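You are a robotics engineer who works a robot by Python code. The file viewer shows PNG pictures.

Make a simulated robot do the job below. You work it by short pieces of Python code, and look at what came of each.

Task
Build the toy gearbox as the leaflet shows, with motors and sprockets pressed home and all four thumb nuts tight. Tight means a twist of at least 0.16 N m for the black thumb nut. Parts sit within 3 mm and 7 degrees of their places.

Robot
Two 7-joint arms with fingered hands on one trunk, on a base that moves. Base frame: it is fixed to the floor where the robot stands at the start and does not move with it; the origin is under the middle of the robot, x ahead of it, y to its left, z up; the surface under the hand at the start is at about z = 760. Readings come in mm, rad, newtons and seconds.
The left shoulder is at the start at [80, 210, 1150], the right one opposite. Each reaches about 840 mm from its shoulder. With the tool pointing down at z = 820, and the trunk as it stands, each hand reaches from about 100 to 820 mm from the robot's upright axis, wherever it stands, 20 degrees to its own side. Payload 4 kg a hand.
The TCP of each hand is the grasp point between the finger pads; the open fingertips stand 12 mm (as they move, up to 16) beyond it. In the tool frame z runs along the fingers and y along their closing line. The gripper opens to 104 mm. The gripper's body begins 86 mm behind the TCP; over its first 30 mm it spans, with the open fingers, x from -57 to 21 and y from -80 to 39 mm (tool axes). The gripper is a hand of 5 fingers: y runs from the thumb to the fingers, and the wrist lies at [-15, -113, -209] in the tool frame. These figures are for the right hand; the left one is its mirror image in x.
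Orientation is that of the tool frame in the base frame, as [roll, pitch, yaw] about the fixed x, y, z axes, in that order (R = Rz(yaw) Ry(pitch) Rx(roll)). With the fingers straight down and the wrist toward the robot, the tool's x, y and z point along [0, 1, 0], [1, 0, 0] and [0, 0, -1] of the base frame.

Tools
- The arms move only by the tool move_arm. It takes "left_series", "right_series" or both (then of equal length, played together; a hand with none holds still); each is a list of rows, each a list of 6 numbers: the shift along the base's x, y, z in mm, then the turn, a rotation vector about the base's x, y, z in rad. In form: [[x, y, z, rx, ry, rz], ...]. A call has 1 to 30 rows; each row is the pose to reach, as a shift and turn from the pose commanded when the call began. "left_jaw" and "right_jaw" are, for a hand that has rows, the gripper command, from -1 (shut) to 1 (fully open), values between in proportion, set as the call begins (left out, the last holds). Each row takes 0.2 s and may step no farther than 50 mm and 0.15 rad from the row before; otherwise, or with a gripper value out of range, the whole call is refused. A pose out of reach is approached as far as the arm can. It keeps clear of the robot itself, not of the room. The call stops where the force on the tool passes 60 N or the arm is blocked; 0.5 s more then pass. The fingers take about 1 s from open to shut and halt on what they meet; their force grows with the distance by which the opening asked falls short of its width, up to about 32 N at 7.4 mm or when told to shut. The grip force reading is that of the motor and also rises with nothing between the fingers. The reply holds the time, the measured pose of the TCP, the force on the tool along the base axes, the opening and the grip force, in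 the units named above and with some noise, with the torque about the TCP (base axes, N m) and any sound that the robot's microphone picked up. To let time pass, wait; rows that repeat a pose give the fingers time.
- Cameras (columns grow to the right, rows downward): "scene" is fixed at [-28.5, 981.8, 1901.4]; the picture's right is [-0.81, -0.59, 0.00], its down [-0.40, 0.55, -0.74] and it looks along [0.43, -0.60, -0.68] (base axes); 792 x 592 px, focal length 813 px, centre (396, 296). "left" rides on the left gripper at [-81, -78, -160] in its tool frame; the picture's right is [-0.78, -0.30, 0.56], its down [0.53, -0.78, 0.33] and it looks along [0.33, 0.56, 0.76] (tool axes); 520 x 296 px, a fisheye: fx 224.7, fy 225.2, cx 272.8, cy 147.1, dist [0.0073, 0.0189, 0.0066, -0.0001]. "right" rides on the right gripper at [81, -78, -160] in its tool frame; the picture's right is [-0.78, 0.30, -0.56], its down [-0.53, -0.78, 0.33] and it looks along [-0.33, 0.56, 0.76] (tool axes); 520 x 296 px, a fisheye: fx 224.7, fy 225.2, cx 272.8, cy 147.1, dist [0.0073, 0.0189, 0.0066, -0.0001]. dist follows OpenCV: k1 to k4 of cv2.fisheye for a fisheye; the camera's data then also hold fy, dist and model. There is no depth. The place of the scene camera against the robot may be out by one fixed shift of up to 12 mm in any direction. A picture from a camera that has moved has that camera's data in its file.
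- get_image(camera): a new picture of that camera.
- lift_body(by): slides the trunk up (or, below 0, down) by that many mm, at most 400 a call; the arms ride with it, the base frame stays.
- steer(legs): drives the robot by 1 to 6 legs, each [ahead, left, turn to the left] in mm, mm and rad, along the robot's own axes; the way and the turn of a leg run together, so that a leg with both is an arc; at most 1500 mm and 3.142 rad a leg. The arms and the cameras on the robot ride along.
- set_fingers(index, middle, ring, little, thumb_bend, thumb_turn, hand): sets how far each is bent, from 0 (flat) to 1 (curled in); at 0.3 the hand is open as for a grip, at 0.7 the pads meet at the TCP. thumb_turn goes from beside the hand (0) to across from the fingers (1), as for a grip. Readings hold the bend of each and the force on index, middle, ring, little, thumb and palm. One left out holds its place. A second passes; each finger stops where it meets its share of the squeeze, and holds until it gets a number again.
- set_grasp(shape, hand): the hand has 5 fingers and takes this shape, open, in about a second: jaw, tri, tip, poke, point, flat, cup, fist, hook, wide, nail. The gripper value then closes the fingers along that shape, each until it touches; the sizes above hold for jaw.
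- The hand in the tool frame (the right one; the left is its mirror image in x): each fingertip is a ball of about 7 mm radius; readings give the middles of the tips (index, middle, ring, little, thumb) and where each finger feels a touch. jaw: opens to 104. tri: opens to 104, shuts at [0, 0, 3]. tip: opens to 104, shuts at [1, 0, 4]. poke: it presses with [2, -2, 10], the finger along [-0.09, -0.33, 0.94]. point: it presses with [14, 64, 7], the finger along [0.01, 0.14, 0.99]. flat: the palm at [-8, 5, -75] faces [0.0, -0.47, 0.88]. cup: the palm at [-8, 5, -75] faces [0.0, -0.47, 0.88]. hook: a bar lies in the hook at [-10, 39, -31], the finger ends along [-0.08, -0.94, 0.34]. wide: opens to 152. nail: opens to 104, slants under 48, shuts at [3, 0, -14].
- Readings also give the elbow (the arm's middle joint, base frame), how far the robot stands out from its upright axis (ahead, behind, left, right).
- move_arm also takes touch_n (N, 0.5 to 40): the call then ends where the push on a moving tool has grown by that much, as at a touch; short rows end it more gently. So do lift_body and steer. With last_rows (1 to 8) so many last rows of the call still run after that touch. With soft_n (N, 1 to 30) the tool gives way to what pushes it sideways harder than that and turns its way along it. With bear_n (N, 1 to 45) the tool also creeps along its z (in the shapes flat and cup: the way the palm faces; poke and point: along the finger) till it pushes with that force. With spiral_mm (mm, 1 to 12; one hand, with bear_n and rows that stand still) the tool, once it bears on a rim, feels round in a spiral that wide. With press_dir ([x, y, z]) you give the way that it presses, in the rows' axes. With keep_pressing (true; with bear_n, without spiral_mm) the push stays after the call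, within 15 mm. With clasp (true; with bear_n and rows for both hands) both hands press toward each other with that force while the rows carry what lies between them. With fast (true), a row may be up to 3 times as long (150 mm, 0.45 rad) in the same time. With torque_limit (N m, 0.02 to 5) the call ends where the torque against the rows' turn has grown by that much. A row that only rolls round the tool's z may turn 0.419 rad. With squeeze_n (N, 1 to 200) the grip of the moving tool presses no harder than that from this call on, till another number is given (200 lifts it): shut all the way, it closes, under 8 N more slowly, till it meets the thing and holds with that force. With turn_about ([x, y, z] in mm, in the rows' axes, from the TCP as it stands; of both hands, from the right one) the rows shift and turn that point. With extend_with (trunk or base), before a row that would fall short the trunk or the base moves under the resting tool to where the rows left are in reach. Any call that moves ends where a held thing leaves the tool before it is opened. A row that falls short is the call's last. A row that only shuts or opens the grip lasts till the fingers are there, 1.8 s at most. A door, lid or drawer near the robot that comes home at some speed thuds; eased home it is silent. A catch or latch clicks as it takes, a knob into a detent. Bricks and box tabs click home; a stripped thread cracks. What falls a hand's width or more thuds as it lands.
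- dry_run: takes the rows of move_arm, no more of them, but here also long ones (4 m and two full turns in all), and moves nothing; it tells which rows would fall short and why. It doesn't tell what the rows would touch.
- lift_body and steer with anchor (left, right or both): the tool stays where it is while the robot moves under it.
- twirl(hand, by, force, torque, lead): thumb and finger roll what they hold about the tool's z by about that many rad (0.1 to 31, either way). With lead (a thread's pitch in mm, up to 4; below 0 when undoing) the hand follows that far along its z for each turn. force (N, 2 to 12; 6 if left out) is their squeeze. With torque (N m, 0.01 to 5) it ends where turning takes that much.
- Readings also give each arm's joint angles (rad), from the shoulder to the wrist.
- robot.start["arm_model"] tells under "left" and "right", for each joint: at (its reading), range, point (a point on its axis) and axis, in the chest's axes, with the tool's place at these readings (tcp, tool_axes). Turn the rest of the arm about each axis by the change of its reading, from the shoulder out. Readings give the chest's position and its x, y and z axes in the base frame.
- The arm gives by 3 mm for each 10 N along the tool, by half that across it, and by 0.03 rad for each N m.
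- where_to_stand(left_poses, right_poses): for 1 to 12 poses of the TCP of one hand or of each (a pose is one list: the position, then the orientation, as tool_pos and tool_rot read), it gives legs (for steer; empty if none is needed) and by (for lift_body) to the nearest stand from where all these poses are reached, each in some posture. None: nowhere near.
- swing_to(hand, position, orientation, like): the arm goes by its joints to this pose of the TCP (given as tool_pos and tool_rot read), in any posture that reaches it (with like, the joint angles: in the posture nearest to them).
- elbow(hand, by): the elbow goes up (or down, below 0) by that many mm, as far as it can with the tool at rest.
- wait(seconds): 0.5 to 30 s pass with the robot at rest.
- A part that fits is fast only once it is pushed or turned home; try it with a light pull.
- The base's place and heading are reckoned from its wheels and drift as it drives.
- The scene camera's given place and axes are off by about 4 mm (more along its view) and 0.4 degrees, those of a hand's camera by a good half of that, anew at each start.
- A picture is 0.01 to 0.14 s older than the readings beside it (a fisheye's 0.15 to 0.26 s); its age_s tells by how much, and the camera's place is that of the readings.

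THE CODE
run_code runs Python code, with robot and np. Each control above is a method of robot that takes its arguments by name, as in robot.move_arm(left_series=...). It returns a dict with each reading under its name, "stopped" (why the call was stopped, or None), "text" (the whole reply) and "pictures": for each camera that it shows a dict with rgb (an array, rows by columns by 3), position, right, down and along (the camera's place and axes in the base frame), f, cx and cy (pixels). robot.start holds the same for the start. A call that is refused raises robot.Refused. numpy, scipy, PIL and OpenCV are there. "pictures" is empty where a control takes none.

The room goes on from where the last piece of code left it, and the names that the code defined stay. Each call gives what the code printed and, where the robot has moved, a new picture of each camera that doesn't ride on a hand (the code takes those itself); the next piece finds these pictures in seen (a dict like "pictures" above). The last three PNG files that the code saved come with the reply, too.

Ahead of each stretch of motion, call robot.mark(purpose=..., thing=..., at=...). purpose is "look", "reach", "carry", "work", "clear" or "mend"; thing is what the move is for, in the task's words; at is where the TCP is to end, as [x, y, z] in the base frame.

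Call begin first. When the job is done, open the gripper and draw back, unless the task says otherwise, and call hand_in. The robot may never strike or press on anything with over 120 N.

Request:
begin()

```text
The code runs in /workdir/runs/start0.
time: 0.0
left_tool_pos: [470.2, 302.7, 1030.1]
left_tool_rot: [-3.139, 0.002, 1.572]
left_force: [-0.3, -0.7, -0.5]
left_wrist_torque: [-0.02, 0.02, -0.01]
left_gripper_width: 103.7
left_grip_force: 0.1
left_shape: jaw
left_bend: [0.3, 0.3, 0.3, 0.3, 0.3, 0.97]
left_finger forces: [0.0, 0.0, 0.0, 0.1, 0.0, 0.1]
left_fingertips: [[-6.1, 58.4, 3.1], [10.5, 59.2, 4.0], [28.2, 60.2, 0.1], [42.8, 57.2, -18.5], [0.5, -58.9, 2.6]]
left_joint angles: [0.829, 1.009, -0.539, 1.937, 0.752, -2.014, 0.26]
left_elbow: [236.6, 396.9, 977.6]
right_tool_pos: [562.8, -64.5, 1059.5]
right_tool_rot: [-3.14, 0.002, 1.57]
right_force: [-0.1, -0.1, 1.1]
right_wrist_torque: [-0.02, -0.02, 0.0]
right_gripper_width: 103.6
right_grip_force: 0.0
right_shape: jaw
right_bend: [0.3, 0.3, 0.3, 0.3, 0.3, 0.97]
right_finger forces: [0.0, 0.1, 0.1, 0.1, 0.1, 0.1]
right_fingertips: [[6.5, 57.6, 2.4], [-10.5, 58.2, 3.7], [-28.2, 59.4, -0.4], [-42.8, 56.7, -18.7], [0.7, -59.2, 2.3]]
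right_joint angles: [-0.33, 1.108, -0.012, 1.525, -0.211, -2.005, 0.188]
right_elbow: [327.0, -126.3, 997.4]
trunk travel left (down, up): [-525.0, 315.0]
robot x, y, heading: [-7.1, -0.1, -0.003]
stands out: [639.0, 270.0, 469.0, 291.0]
chest position: [4.1, 0.8, 1150.2]
chest axes: [[1.0, 0.0, -0.0028], [0.0, 1.0, -0.001], [0.0028, 0.001, 1.0]]
at 0 s; pictures: scene
```

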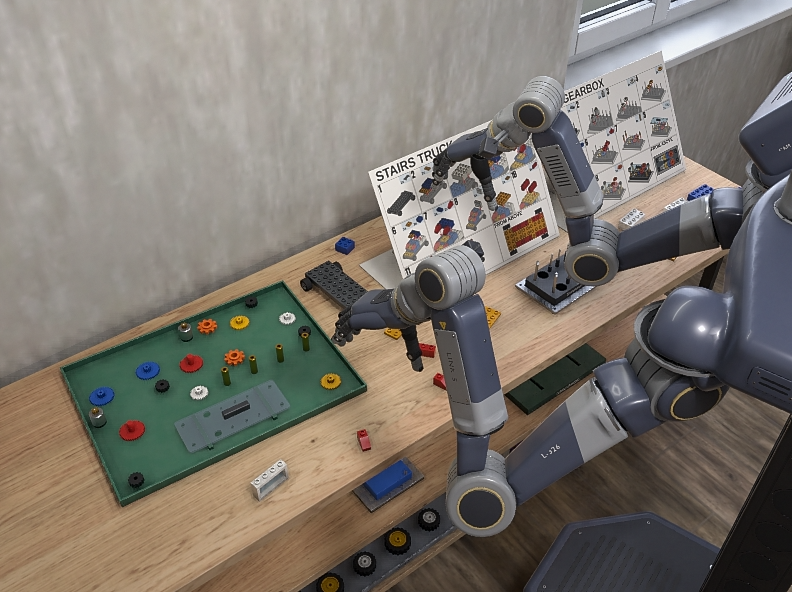

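```python
from PIL import Image
import os, json
print(robot.start.keys())
P={}
for c in ['scene','left','right']:
    r=robot.get_image(camera=c)
    p=r['pictures'][c]; P[c]=p
    print(c,{k:v for k,v in p.items() if k!='rgb'})
    im=Image.fromarray(p['rgb'])
    im.resize((im.width*2,im.height*2),Image.LANCZOS).save(f'{c}0.png')
print(robot.start['arm_model'])
print([m for m in dir(robot) if not m.startswith('_')])
```

```text
dict_keys(['stopped', 'text', 'time', 'left_tool_pos', 'left_tool_rot', 'left_force', 'left_wrist_torque', 'left_gripper_width', 'left_grip_force', 'left_shape', 'left_bend', 'left_finger forces', 'left_fingertips', 'left_joint angles', 'left_elbow', 'right_tool_pos', 'right_tool_rot', 'right_force', 'right_wrist_torque', 'right_gripper_width', 'right_grip_force', 'right_shape', 'right_bend', 'right_finger forces', 'right_fingertips', 'right_joint angles', 'right_elbow', 'trunk travel left (down, up)', 'robot x, y, heading', 'stands out', 'chest position', 'chest axes', 'pictures', 'arm_model'])
scene {'position': array([ -28.5,  981.8, 1901.4]), 'right': array([-0.8109, -0.5852,  0.    ]), 'down': array([-0.3958,  0.5485, -0.7365]), 'along': array([ 0.431 , -0.5972, -0.6764]), 'f': 813.3, 'cx': 396.0, 'cy': 296.0, 'age_s': 0.03}
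left {'position': array([ 392.7,  222.3, 1189.2]), 'right': array([-0.2979, -0.7763, -0.5556]), 'down': array([-0.778 ,  0.5347, -0.3299]), 'along': array([ 0.5532,  0.334 , -0.7632]), 'f': 224.7, 'cx': 272.8, 'cy': 147.1, 'fy': 225.2, 'dist': array([ 0.0073,  0.0189,  0.0066, -0.0001]), 'model': 'fisheye', 'age_s': 0.181}
right {'position': array([ 484.3,   14.7, 1219. ]), 'right': array([ 0.2968, -0.7755,  0.5572]), 'down': array([-0.7769, -0.5353, -0.3313]), 'along': array([ 0.5552, -0.3346, -0.7614]), 'f': 224.7, 'cx': 272.8, 'cy': 147.1, 'fy': 225.2, 'dist': array([ 0.0073,  0.0189,  0.0066, -0.0001]), 'model': 'fisheye', 'age_s': 0.174}
{'left': {'at': [0.82973, 1.0088, -0.53878, 1.93697, 0.75171, -2.01446, 0.2597], 'range': [[-1.8675, 1.8675], [-1.15192, 2.16421], [-2.56563, 2.56563], [0.03491, 2.56563], [-2.86234, 2.86234], [-2.00713, 2.00713], [-3.00197, 3.00197]], 'point': [[76.6, 208.7, 70.5], [76.8, 208.8, 0.5], [128.3, 265.0, -47.2], [234.9, 396.4, -173.2], [261.0, 362.5, -85.0], [349.7, 315.0, 92.5], [392.1, 315.1, 36.7]], 'axis': [[-0.0028, -0.001, 1.0], [0.7377, -0.6751, 0.0014], [-0.5728, -0.6248, 0.5306], [0.4498, -0.7807, -0.4338], [-0.4348, 0.2329, -0.8699], [-0.2043, -0.9663, -0.1566], [-0.6055, -0.0009, 0.7959]], 'slides': [False, False, False, False, False, False, False], 'tcp': [464.1, 300.2, -116.3], 'tool_axes': [[-0.0001, 1.0, 0.0011], [1.0, 0.0001, 0.0046], [0.0046, 0.0011, -1.0]]}, 'right': {'at': [-0.32987, 1.10776, -0.01292, 1.52542, -0.21118, -2.00591, 0.18762], 'range': [[-1.8675, 1.8675], [-1.15192, 2.16421], [-2.56563, 2.56563], [0.03491, 2.56563], [-2.86234, 2.86234], [-2.00713, 2.00713], [-3.00197, 3.00197]], 'point': [[76.6, -211.3, 70.1], [76.8, -211.2, 0.1], [153.1, -185.1, -39.9], [322.8, -127.2, -151.0], [349.8, -116.7, -57.3], [442.3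, -82.2, 121.2], [484.7, -82.2, 65.5]], 'axis': [[0.0028, 0.001, -1.0], [0.3239, -0.9461, -0.0001], [0.8478, 0.2902, -0.4439], [0.3293, -0.9442, 0.0116], [0.4538, 0.169, 0.8749], [0.1485, -0.9825, 0.1128], [0.6055, 0.0002, -0.7958]], 'slides': [False, False, False, False, False, False, False], 'tcp': [556.8, -67.1, -87.5], 'tool_axes': [[0.0, 1.0, 0.0002], [1.0, 0.0, 0.0047], [0.0047, 0.0002, -1.0]]}}
['Refused', 'start']
at 0 s; pictures: scene0.png, left0.png, right0.png
```

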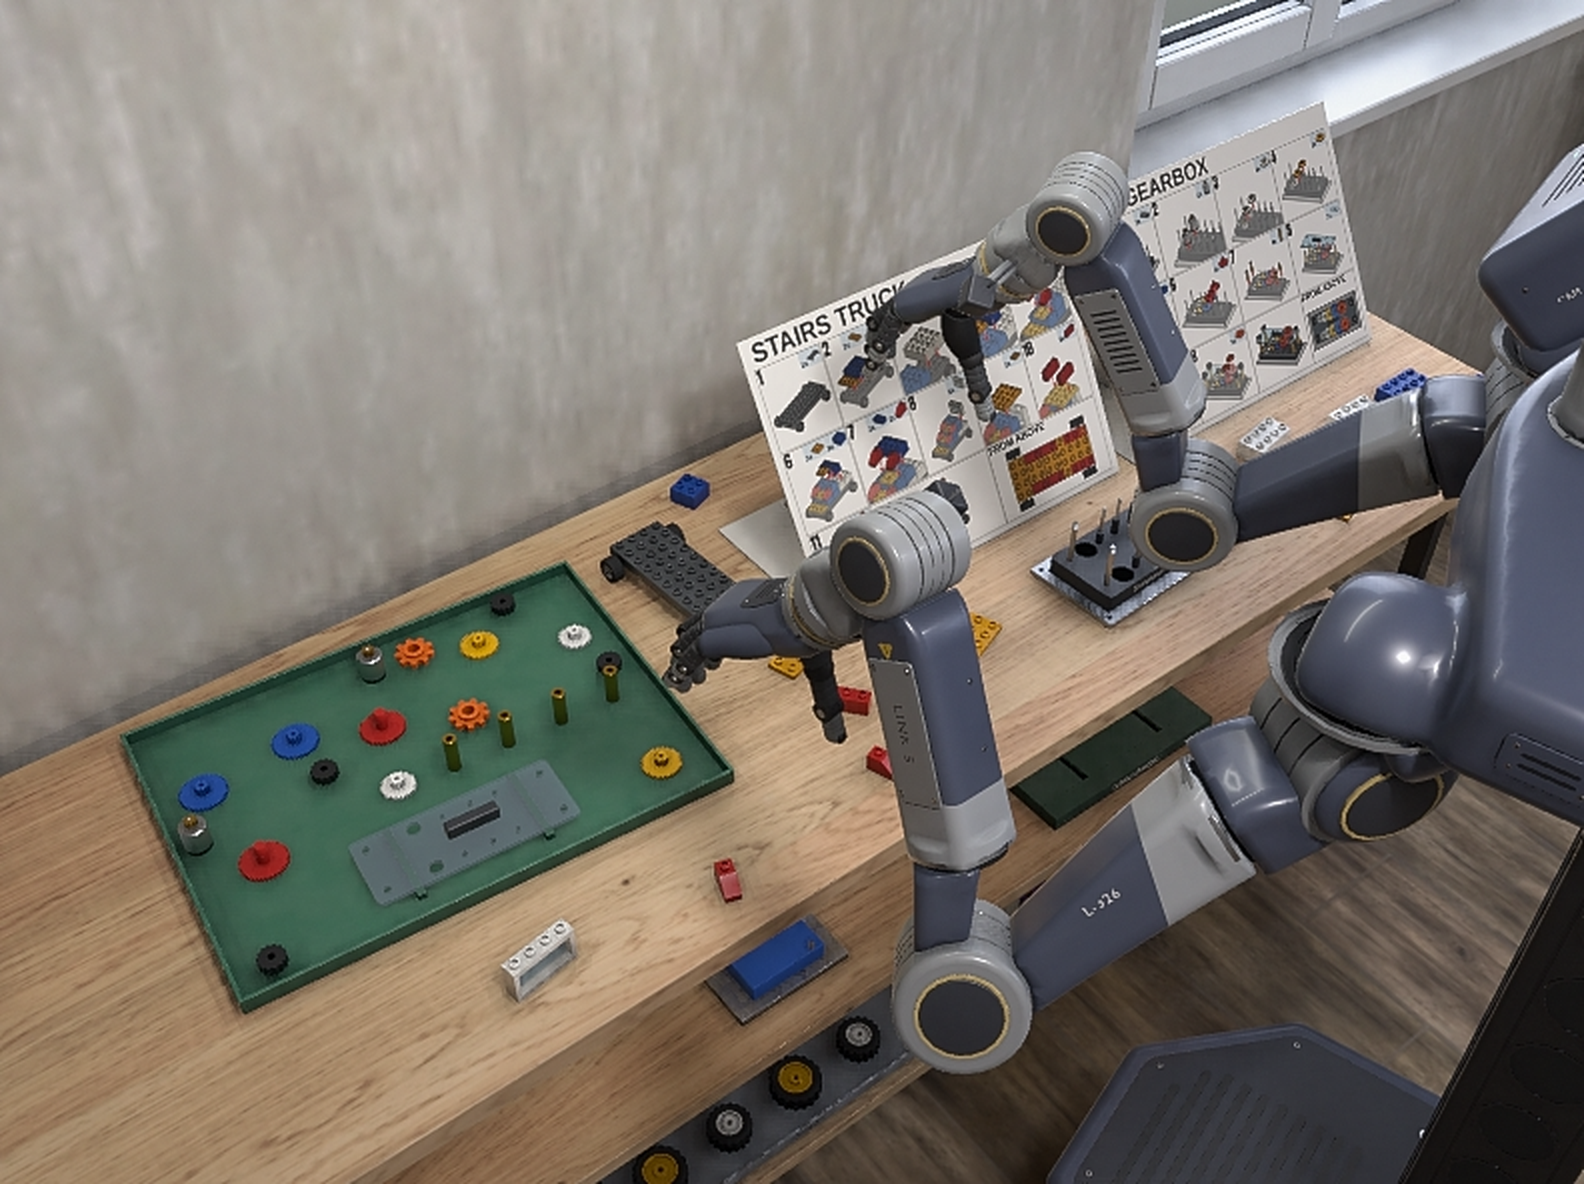

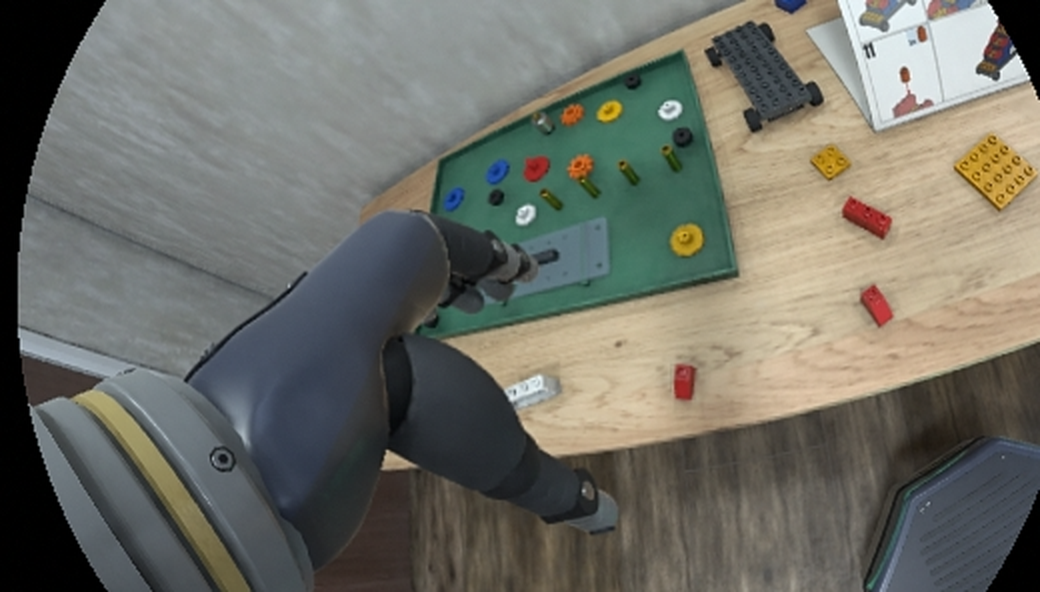

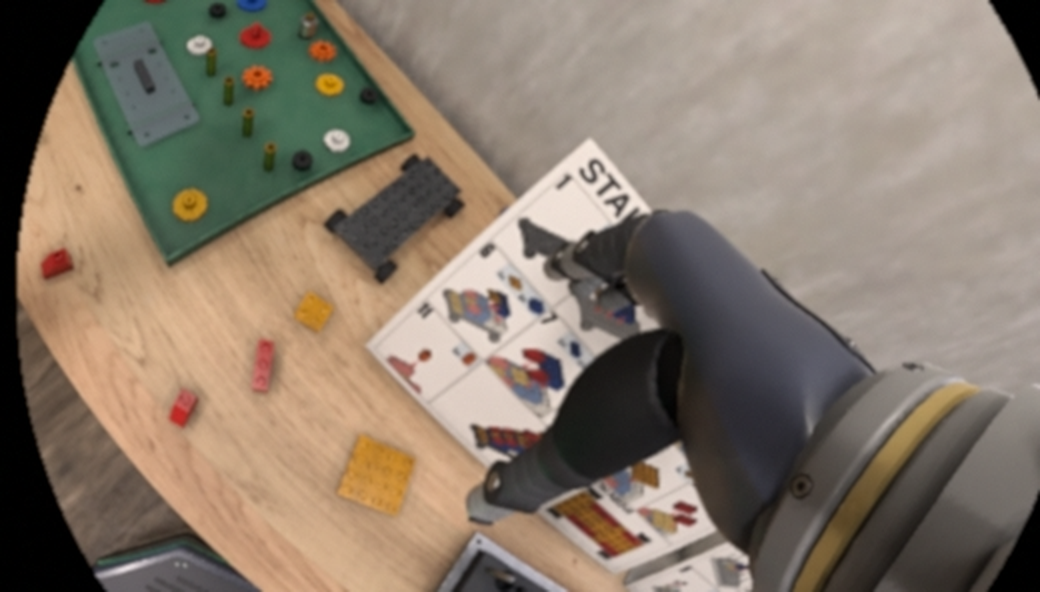

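```python
lib='''
import numpy as np, cv2
from PIL import Image, ImageDraw
from scipy.spatial.transform import Rotation as Rot
def ray(p,u,v):
    if p.get('model')=='fisheye':
        x=(u-p['cx'])/p['f']; y=(v-p['cy'])/p['fy']
        td=np.hypot(x,y); k=p['dist']; t=td
        for _ in range(20):
            f=t*(1+k[0]*t**2+k[1]*t**4+k[2]*t**6+k[3]*t**8)-td
            df=1+3*k[0]*t**2+5*k[1]*t**4+7*k[2]*t**6+9*k[3]*t**8
            t-=f/df
        s=np.sin(t)/max(td,1e-9)
        d=np.array([x*s,y*s,np.cos(t)])
    else:
        d=np.array([(u-p['cx'])/p['f'],(v-p['cy'])/p['f'],1.])
    w=d[0]*np.array(p['right'])+d[1]*np.array(p['down'])+d[2]*np.array(p['along'])
    return w/np.linalg.norm(w)
def onz(p,u,v,z):
    d=ray(p,u,v); o=np.array(p['position']); return o+d*(z-o[2])/d[2]
def proj(p,X):
    X=np.asarray(X,float); D=X-np.array(p['position'])
    x=D@np.array(p['right']); y=D@np.array(p['down']); z=D@np.array(p['along'])
    if p.get('model')=='fisheye':
        r=np.hypot(x,y); t=np.arctan2(r,z); k=p['dist']
        td=t*(1+k[0]*t**2+k[1]*t**4+k[2]*t**6+k[3]*t**8)
        s=td/np.maximum(r,1e-9)
        return np.stack([p['cx']+p['f']*x*s,p['cy']+p['fy']*y*s],-1)
    return np.stack([p['cx']+p['f']*x/z,p['cy']+p['f']*y/z],-1)
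def tri(obs):
    A=np.zeros((3,3)); b=np.zeros(3)
    for p,u,v in obs:
        d=ray(p,u,v); M=np.eye(3)-np.outer(d,d); A+=M; b+=M@np.array(p['position'])
    X=np.linalg.solve(A,b)
    return X,[np.round(proj(p,X)-[u,v],1) for p,u,v in obs]
def crop(p,box,s,name,grid=0):
    a=p['rgb'] if isinstance(p,dict) else p
    im=Image.fromarray(np.clip(a,0,255).astype(np.uint8)).crop(box)
    im=im.resize((im.width*s,im.height*s),Image.BICUBIC)
    if grid:
        d=ImageDraw.Draw(im)
        for u in range((box[0]//grid+1)*grid,box[2],grid):
            x=(u-box[0]+.5)*s; d.line([(x,0),(x,8)],fill=(255,255,0)); d.text((x+2,8),str(u),fill=(255,255,0))
        for v in range((box[1]//grid+1)*grid,box[3],grid):
            y=(v-box[1]+.5)*s; d.line([(0,y),(8,y)],fill=(255,255,0)); d.text((10,y-4),str(v),fill=(255,255,0))
    if name: im.save(name)
    return im
def rect(p,O,ex,ey,w,h,res):
    # picture of the plane O + a*ex + b*ey ; a in 0..w (to the right), b in 0..h (down); res px per mm
    a,b=np.meshgrid((np.arange(int(w*res))+.5)/res,(np.arange(int(h*res))+.5)/res)
    X=np.array(O,float)+a[...,None]*np.array(ex,float)+b[...,None]*np.array(ey,float)
    uv=proj(p,X).astype(np.float32)
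    return cv2.remap(p['rgb'].astype(np.float32),uv[...,0],uv[...,1],cv2.INTER_CUBIC)
def sv(a,name):
    Image.fromarray(np.clip(a,0,255).astype(np.uint8)).save(name)
'''
open('lib.py','w').write(lib); exec(lib)
def shot(c,n=1):
    ps=[robot.get_image(camera=c)['pictures'][c] for _ in range(n)]
    p=dict(ps[-1]); p['rgb']=np.mean([q['rgb'].astype(np.float32) for q in ps],0)
    for k in ['position','right','down','along']: p[k]=np.mean([q[k] for q in ps],0)
    return p
S0=shot('scene',8)
crop(S0,(550,40,700,220),7,'a.png',10)
crop(S0,(50,270,380,520),5,'b.png',10)
crop(S0,(500,230,620,330),10,'c.png',10)
for n,(u,v) in dict(trayNL=(122,505),trayNR=(366,390),trayFR=(284,284),trayFL=(62,372),base1=(516,285),base2=(555,313),leaf1=(684,171),leafT=(555,237),leafT2=(404,278)).items():
    print(n,onz(S0,u,v,760).round(0))
```

```text
trayNL [766. 640. 760.]
trayNR [594. 214. 760.]
trayFR [912.  82. 760.]
trayFL [1085.  514.  760.]
base1 [ 514. -202.  760.]
base2 [ 407. -173.  760.]
leaf1 [ 386. -819.  760.]
leafT [ 523. -395.  760.]
leafT2 [718. -82. 760.]
at 0 s; pictures: a.png, b.png, c.png
```

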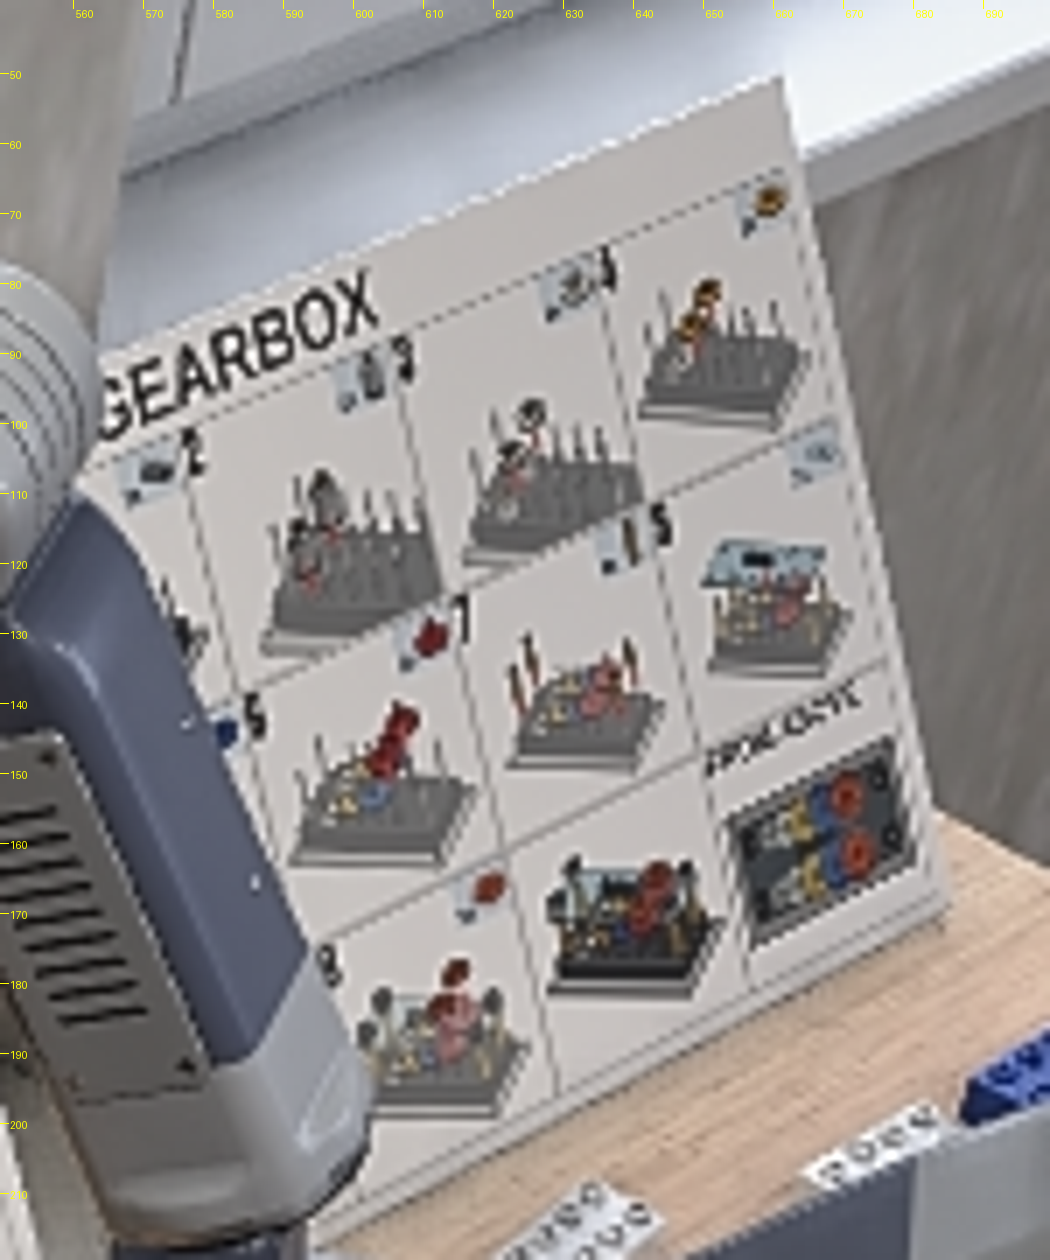

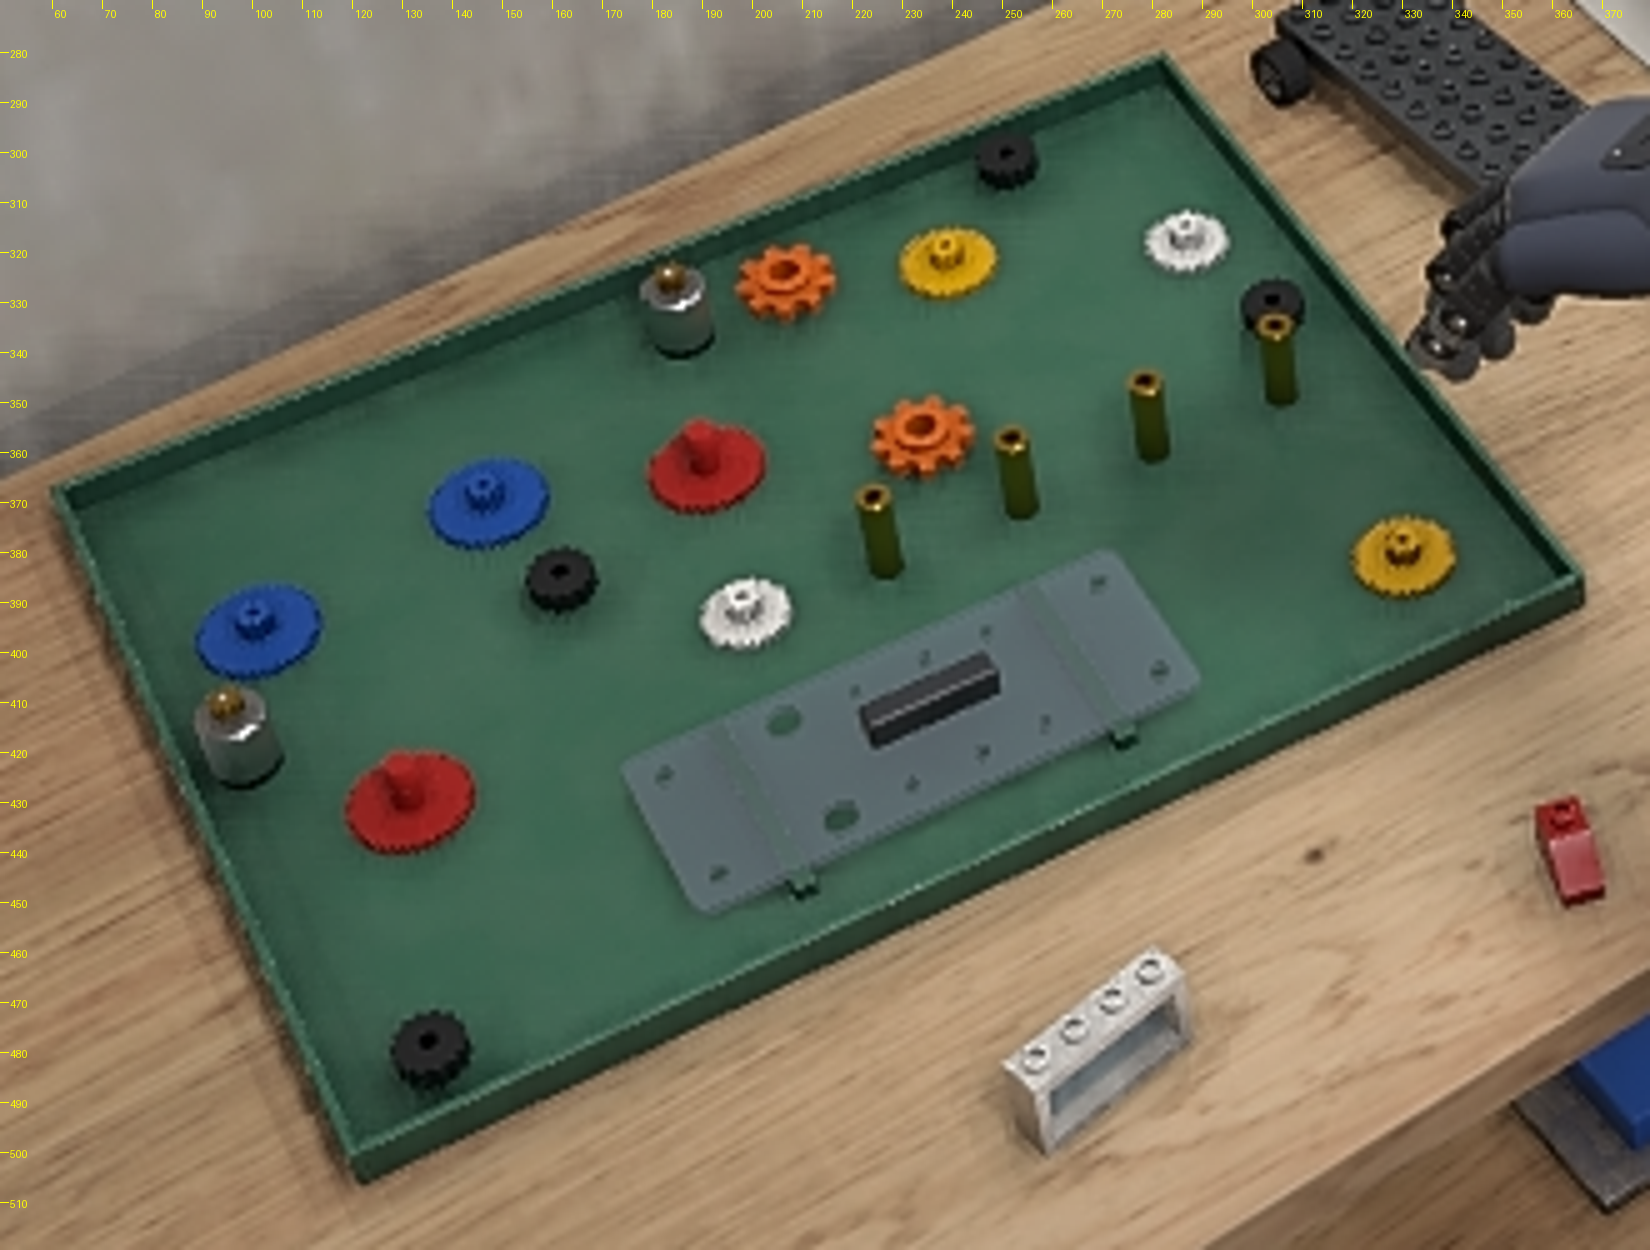

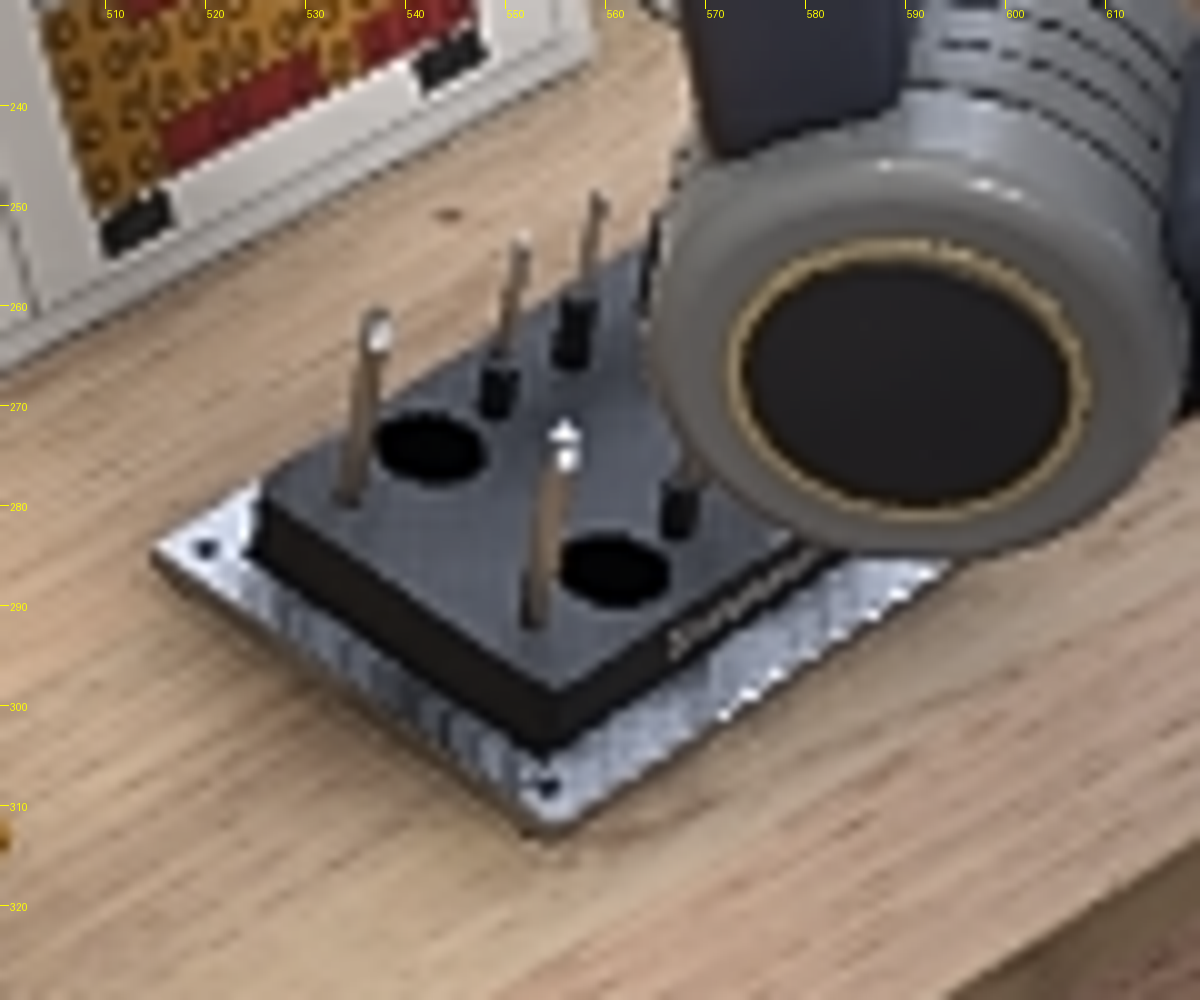

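```python
def topview(p,x0,x1,y0,y1,z,res,name=None,grid=50):
    a=rect(p,[x1,y1,z],[0,-1,0],[-1,0,0],y1-y0,x1-x0,res)
    im=Image.fromarray(np.clip(a,0,255).astype(np.uint8)); d=ImageDraw.Draw(im)
    if grid:
        for y in range(int(np.ceil(y0/grid))*grid,int(y1),grid):
            u=(y1-y)*res; d.line([(u,0),(u,10)],fill=(255,255,0)); d.text((u+2,10),str(y),fill=(255,255,0))
            for x in range(int(np.ceil(x0/grid))*grid,int(x1),grid):
                v=(x1-x)*res; d.line([(u-2,v),(u+2,v)],fill=(0,255,255)); d.line([(u,v-2),(u,v+2)],fill=(0,255,255))
        for x in range(int(np.ceil(x0/grid))*grid,int(x1),grid):
            v=(x1-x)*res; d.text((2,v-5),str(x),fill=(255,255,0))
    if name: im.save(name)
    return im
topview(S0,150,1200,-1000,800,760,0.9,'a.png',100)
L0=shot('left',4); R0=shot('right',4)
topview(L0,450,1150,0,700,760,1.6,'b.png',50)
topview(R0,450,1150,0,700,760,1.6,'c.png',50)
```

```text
at 0 s; pictures: a.png, b.png, c.png
```

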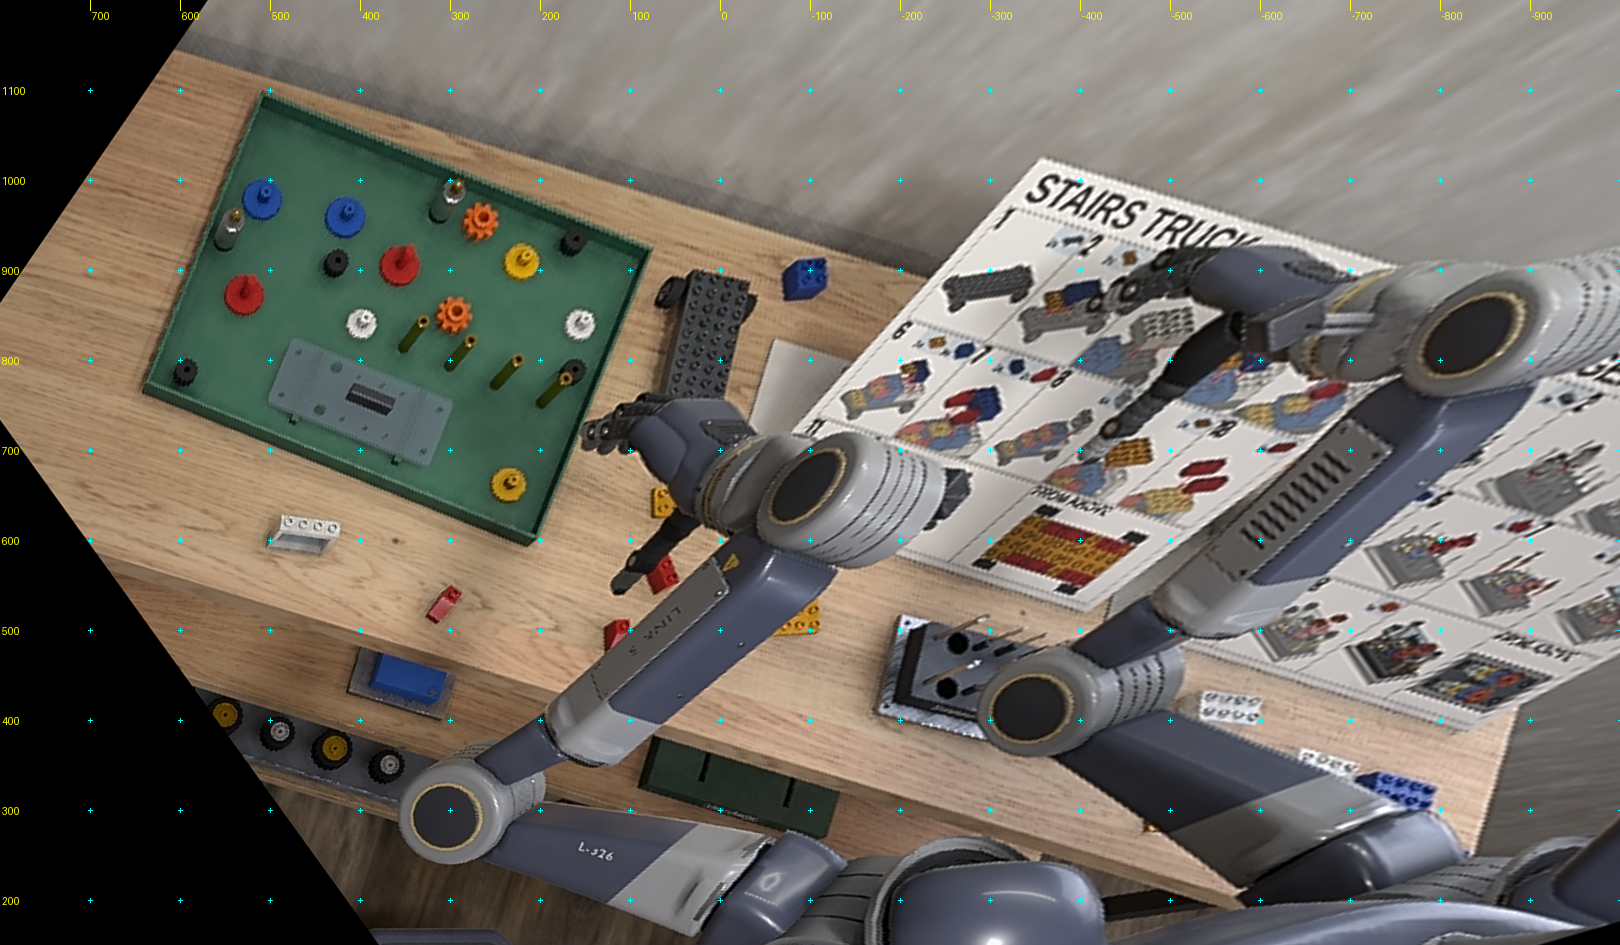

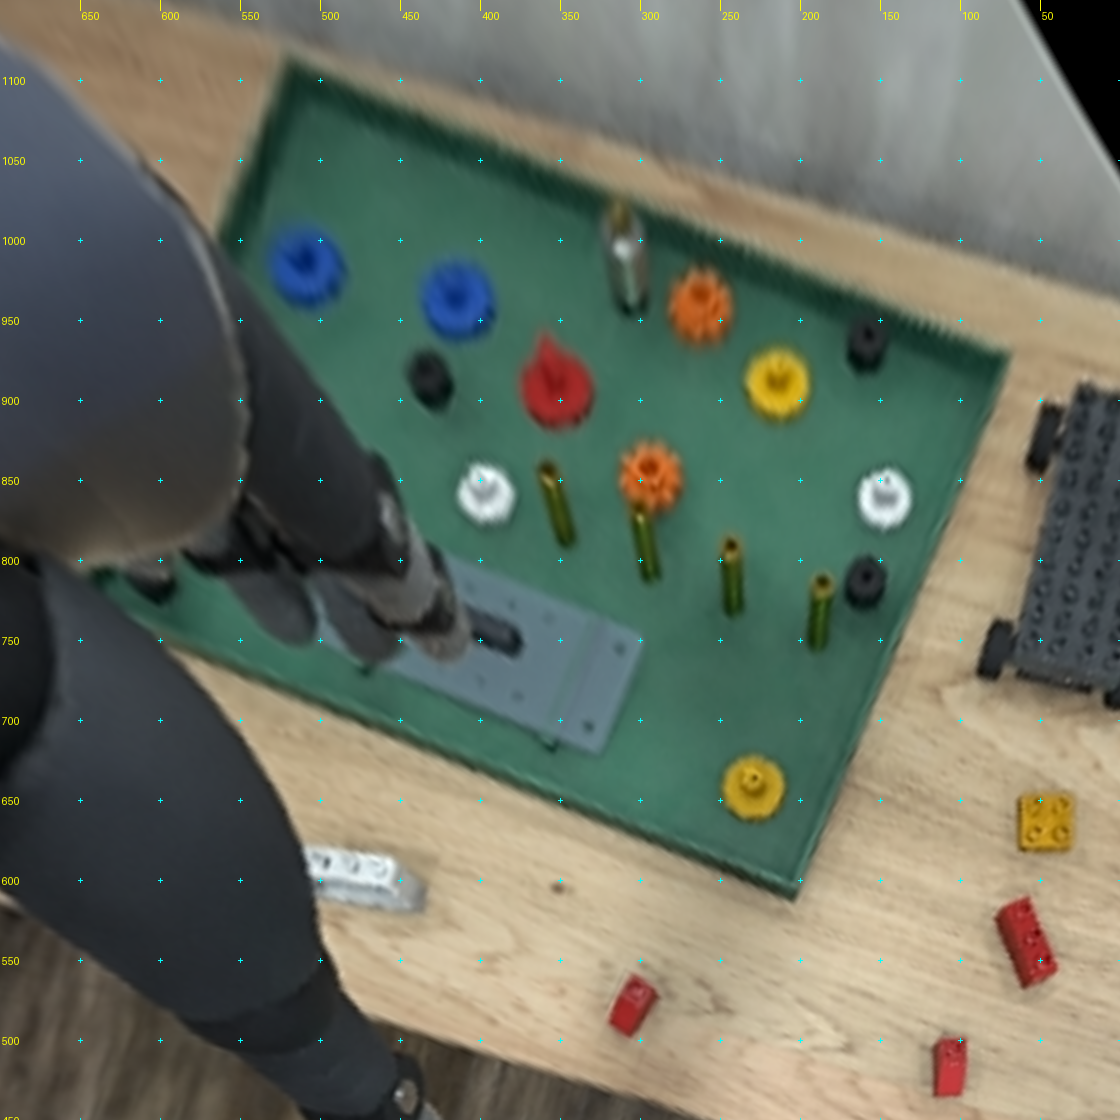

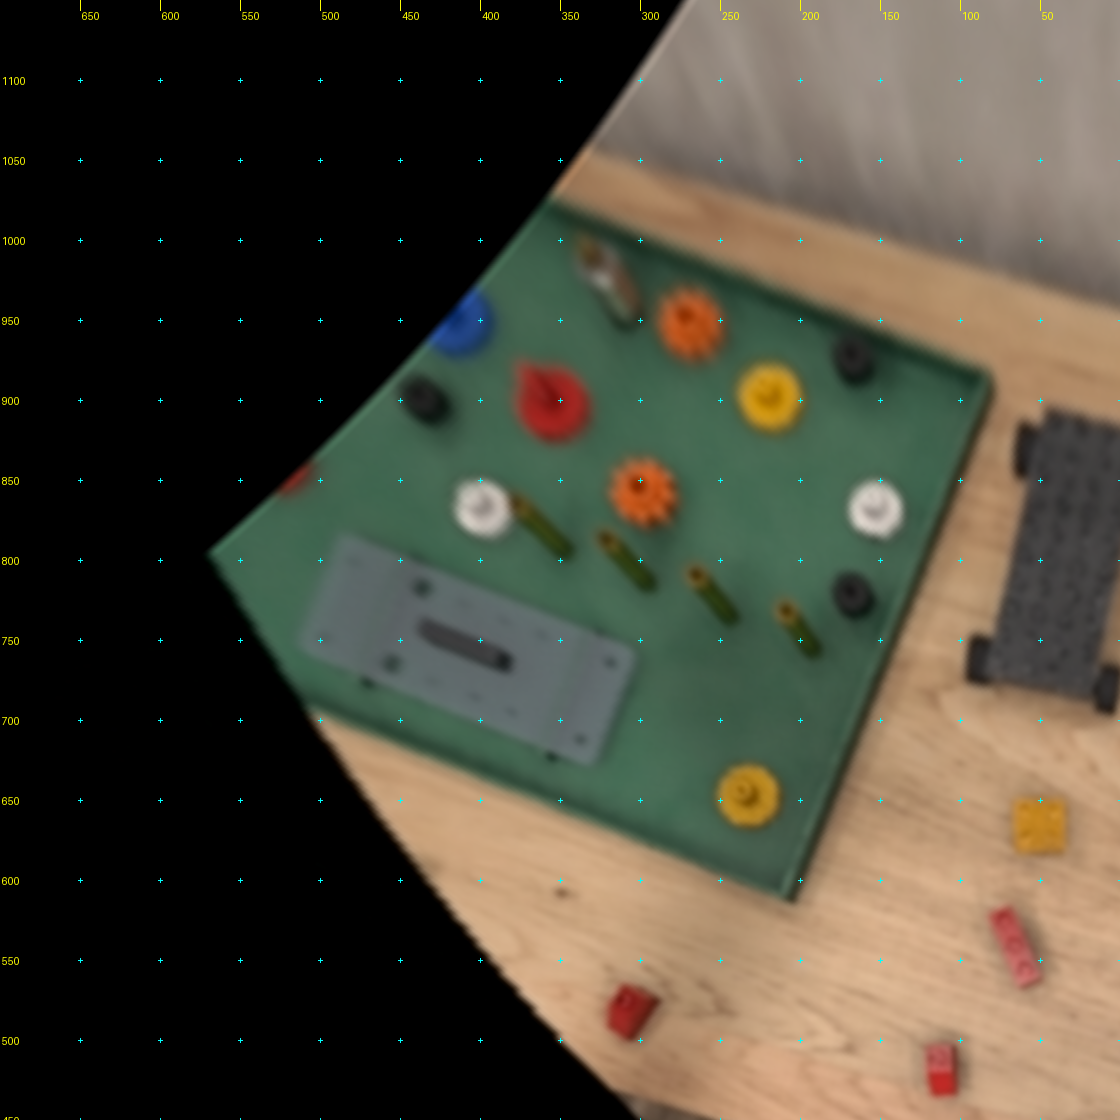

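```python
crop(S0,(480,440,792,592),4,'a.png',20)
crop(L0,(400,150,520,296),6,'b.png',10)
crop(R0,(20,230,160,296),7,'c.png',10)
```

```text
at 0 s; pictures: a.png, b.png, c.png
```

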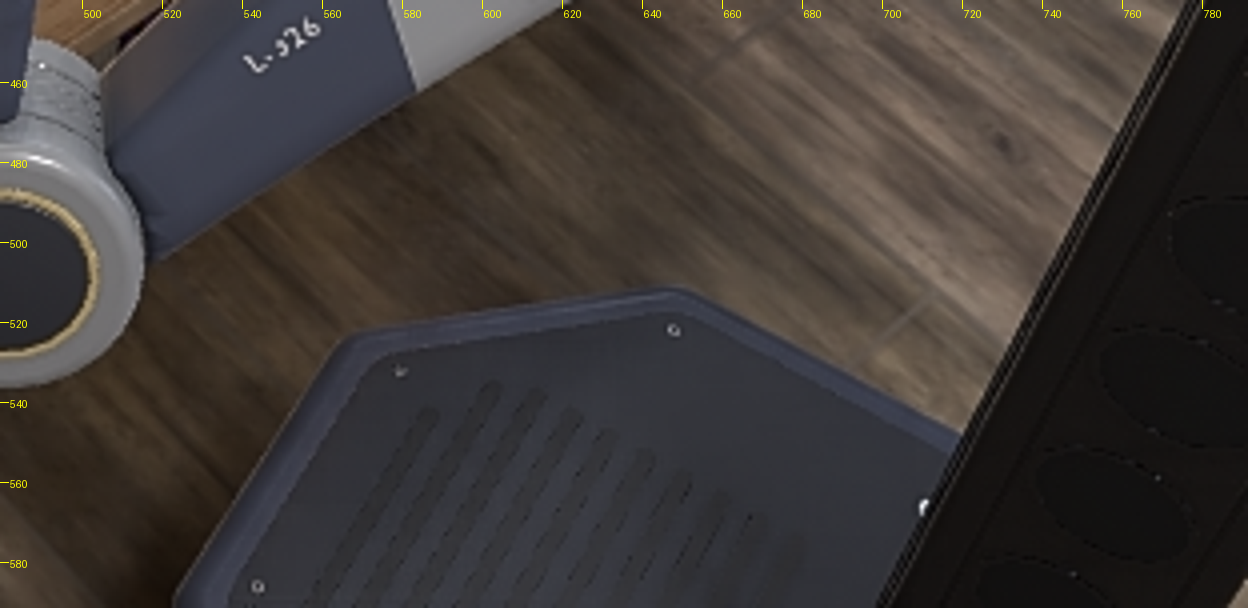

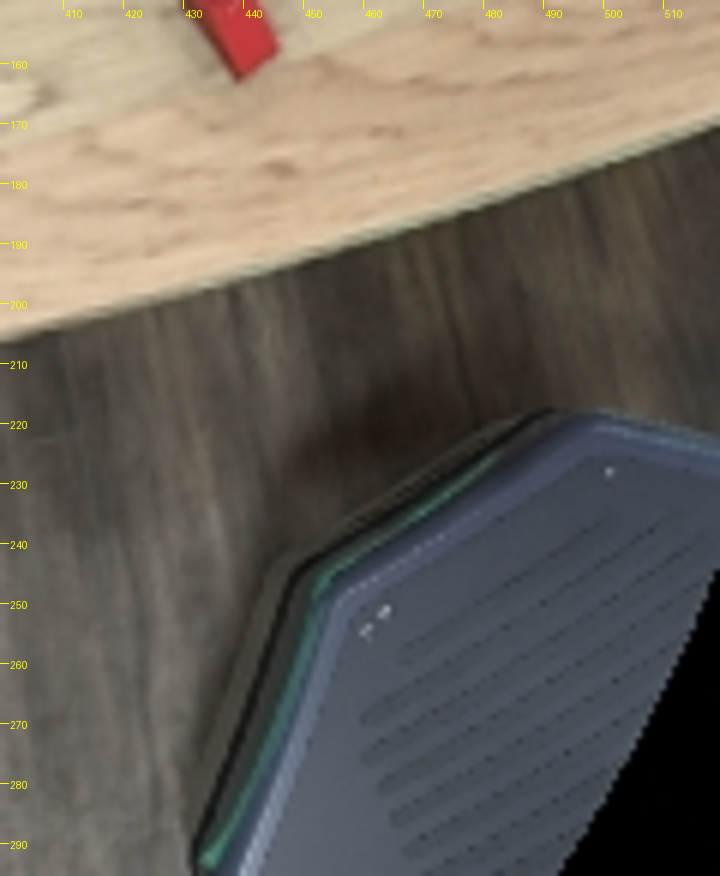

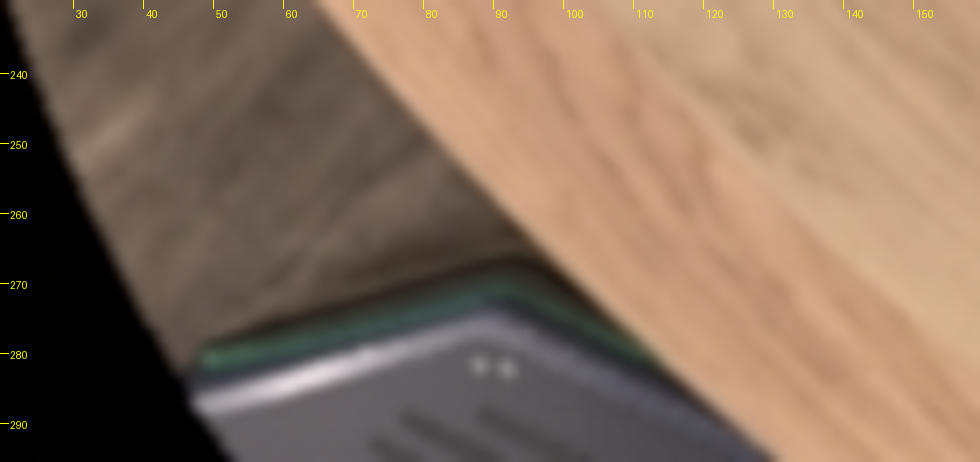

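```python
print(tri([(L0,460.3,254.5),(R0,88,281.5)]))
print(tri([(L0,501,228),(S0,579.3,532)]), tri([(L0,460.3,254.5),(S0,543.5,585.5)]))
for z in (200,250,300):
    print(z,[onz(S0,u,v,z).round(0)[:2] for u,v in [(522,590),(565,523),(649,511),(720,548)]],[onz(L0,u,v,z).round(0)[:2] for u,v in [(433,294),(451,246),(494,218)]])
print([onz(L0,u,v,760).round(0) for u,v in [(400,204),(460,188),(519,169),(300,224),(200,232)]])
parts={'motorA':(185.5,335,765),'motorB':(97.5,421,765),'whiteA':(286.5,317,766),'whiteB':(198.3,391.3,766),'yelA':(330,380,766),'yelB':(238.8,321.3,766),
'blueA':(147,369.6,766),'blueB':(101,395.2,766),'redA':(190.5,362.7,766),'redB':(131.3,429.3,766),'sp1':(305.5,348,763),'sp2':(280,359.3,763),'sp3':(253.6,370.6,763),'sp4':(226.4,382.3,763),
'nutA':(303.7,329.3,773),'nutB':(250.6,299.7,773),'nutC':(161.3,383.4,773),'nutD':(135,477.5,773),'sprA':(233.3,354.5,771),'sprB':(206,323.3,771),'cover':(235,407,780)}
PX={k:onz(S0,*v) for k,v in parts.items()}
a=np.radians(-16.5); nT=np.array([np.cos(a),np.sin(a),0]); tT=np.array([-np.sin(a),np.cos(a),0])
for k,v in PX.items(): print(k,v.round(0),round(v@nT),round(v@tT))
print(tri([(S0,330,377.5),(L0,343.2,117.8),(R0,95,101)]))
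print(tri([(S0,304.3,334.3),(L0,333.7,75),(R0,135,73.5)]))
```

```text
(array([204.02545041,  93.13541715, 236.63618615]), [array([0.1, 0.1]), array([ 0. , -0.1])])
(array([213.73462425, -78.45693949, 256.30913627]), [array([-2. , -0.3]), array([ 3.1, -1.2])]) (array([216.0156331 , 101.68607735, 280.63827917]), [array([-0.9, -0.3]), array([ 1.7, -0.3])])
200 [array([264.,  98.]), array([ 265., -110.]), array([ 116., -257.]), array([ -56., -260.])] [array([107., 248.]), array([246., 106.]), array([246., -98.])]
250 [array([256., 124.]), array([256., -77.]), array([ 112., -221.]), array([ -55., -224.])] [array([122., 247.]), array([253., 112.]), array([253., -82.])]
300 [array([247., 150.]), array([248., -45.]), array([ 108., -184.]), array([ -54., -187.])] [array([136., 246.]), array([261., 118.]), array([261., -66.])]
[array([441., 217., 760.]), array([406., 109., 760.]), array([370.,  -5., 760.]), array([500., 415., 760.]), array([600., 727., 760.])]
motorA [964. 312. 765.] 836 573
motorB [933. 553. 765.] 737 795
whiteA [837. 159. 766.] 757 390
whiteB [838. 400. 766.] 689 622
yelA [659. 238. 766.] 565 415
yelB [906. 224. 766.] 805 472
blueA [955. 419. 766.] 796 673
blueB [974. 511. 766.] 789 766
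redA [901. 359. 766.] 762 600
redB [869. 530. 766.] 682 755
sp1 [752. 200. 763.] 664 405
sp2 [772. 251. 763.] 669 460
sp3 [793. 302. 763.] 674 514
sp4 [814. 353. 763.] 680 569
nutA [781. 170. 773.] 700 385
nutB [925. 168. 773.] 839 424
nutC [901. 430. 773.] 742 668
nutD [781. 597. 773.] 579 794
sprA [847. 299. 771.] 727 527
sprB [950. 269. 771.] 835 528
cover [747. 395. 780.] 604 591
(array([658.48157782, 230.16412252, 763.95926434]), [array([3., 1.]), array([-1.4,  0.8]), array([ 1.8, -1.7])])
(array([751.91599867, 192.28380862, 792.24626286]), [array([2.5, 0.8]), array([-1.8,  0.9]), array([ 1.9, -0.8])])
at 0 s; pictures: none, as the robot has not moved
```

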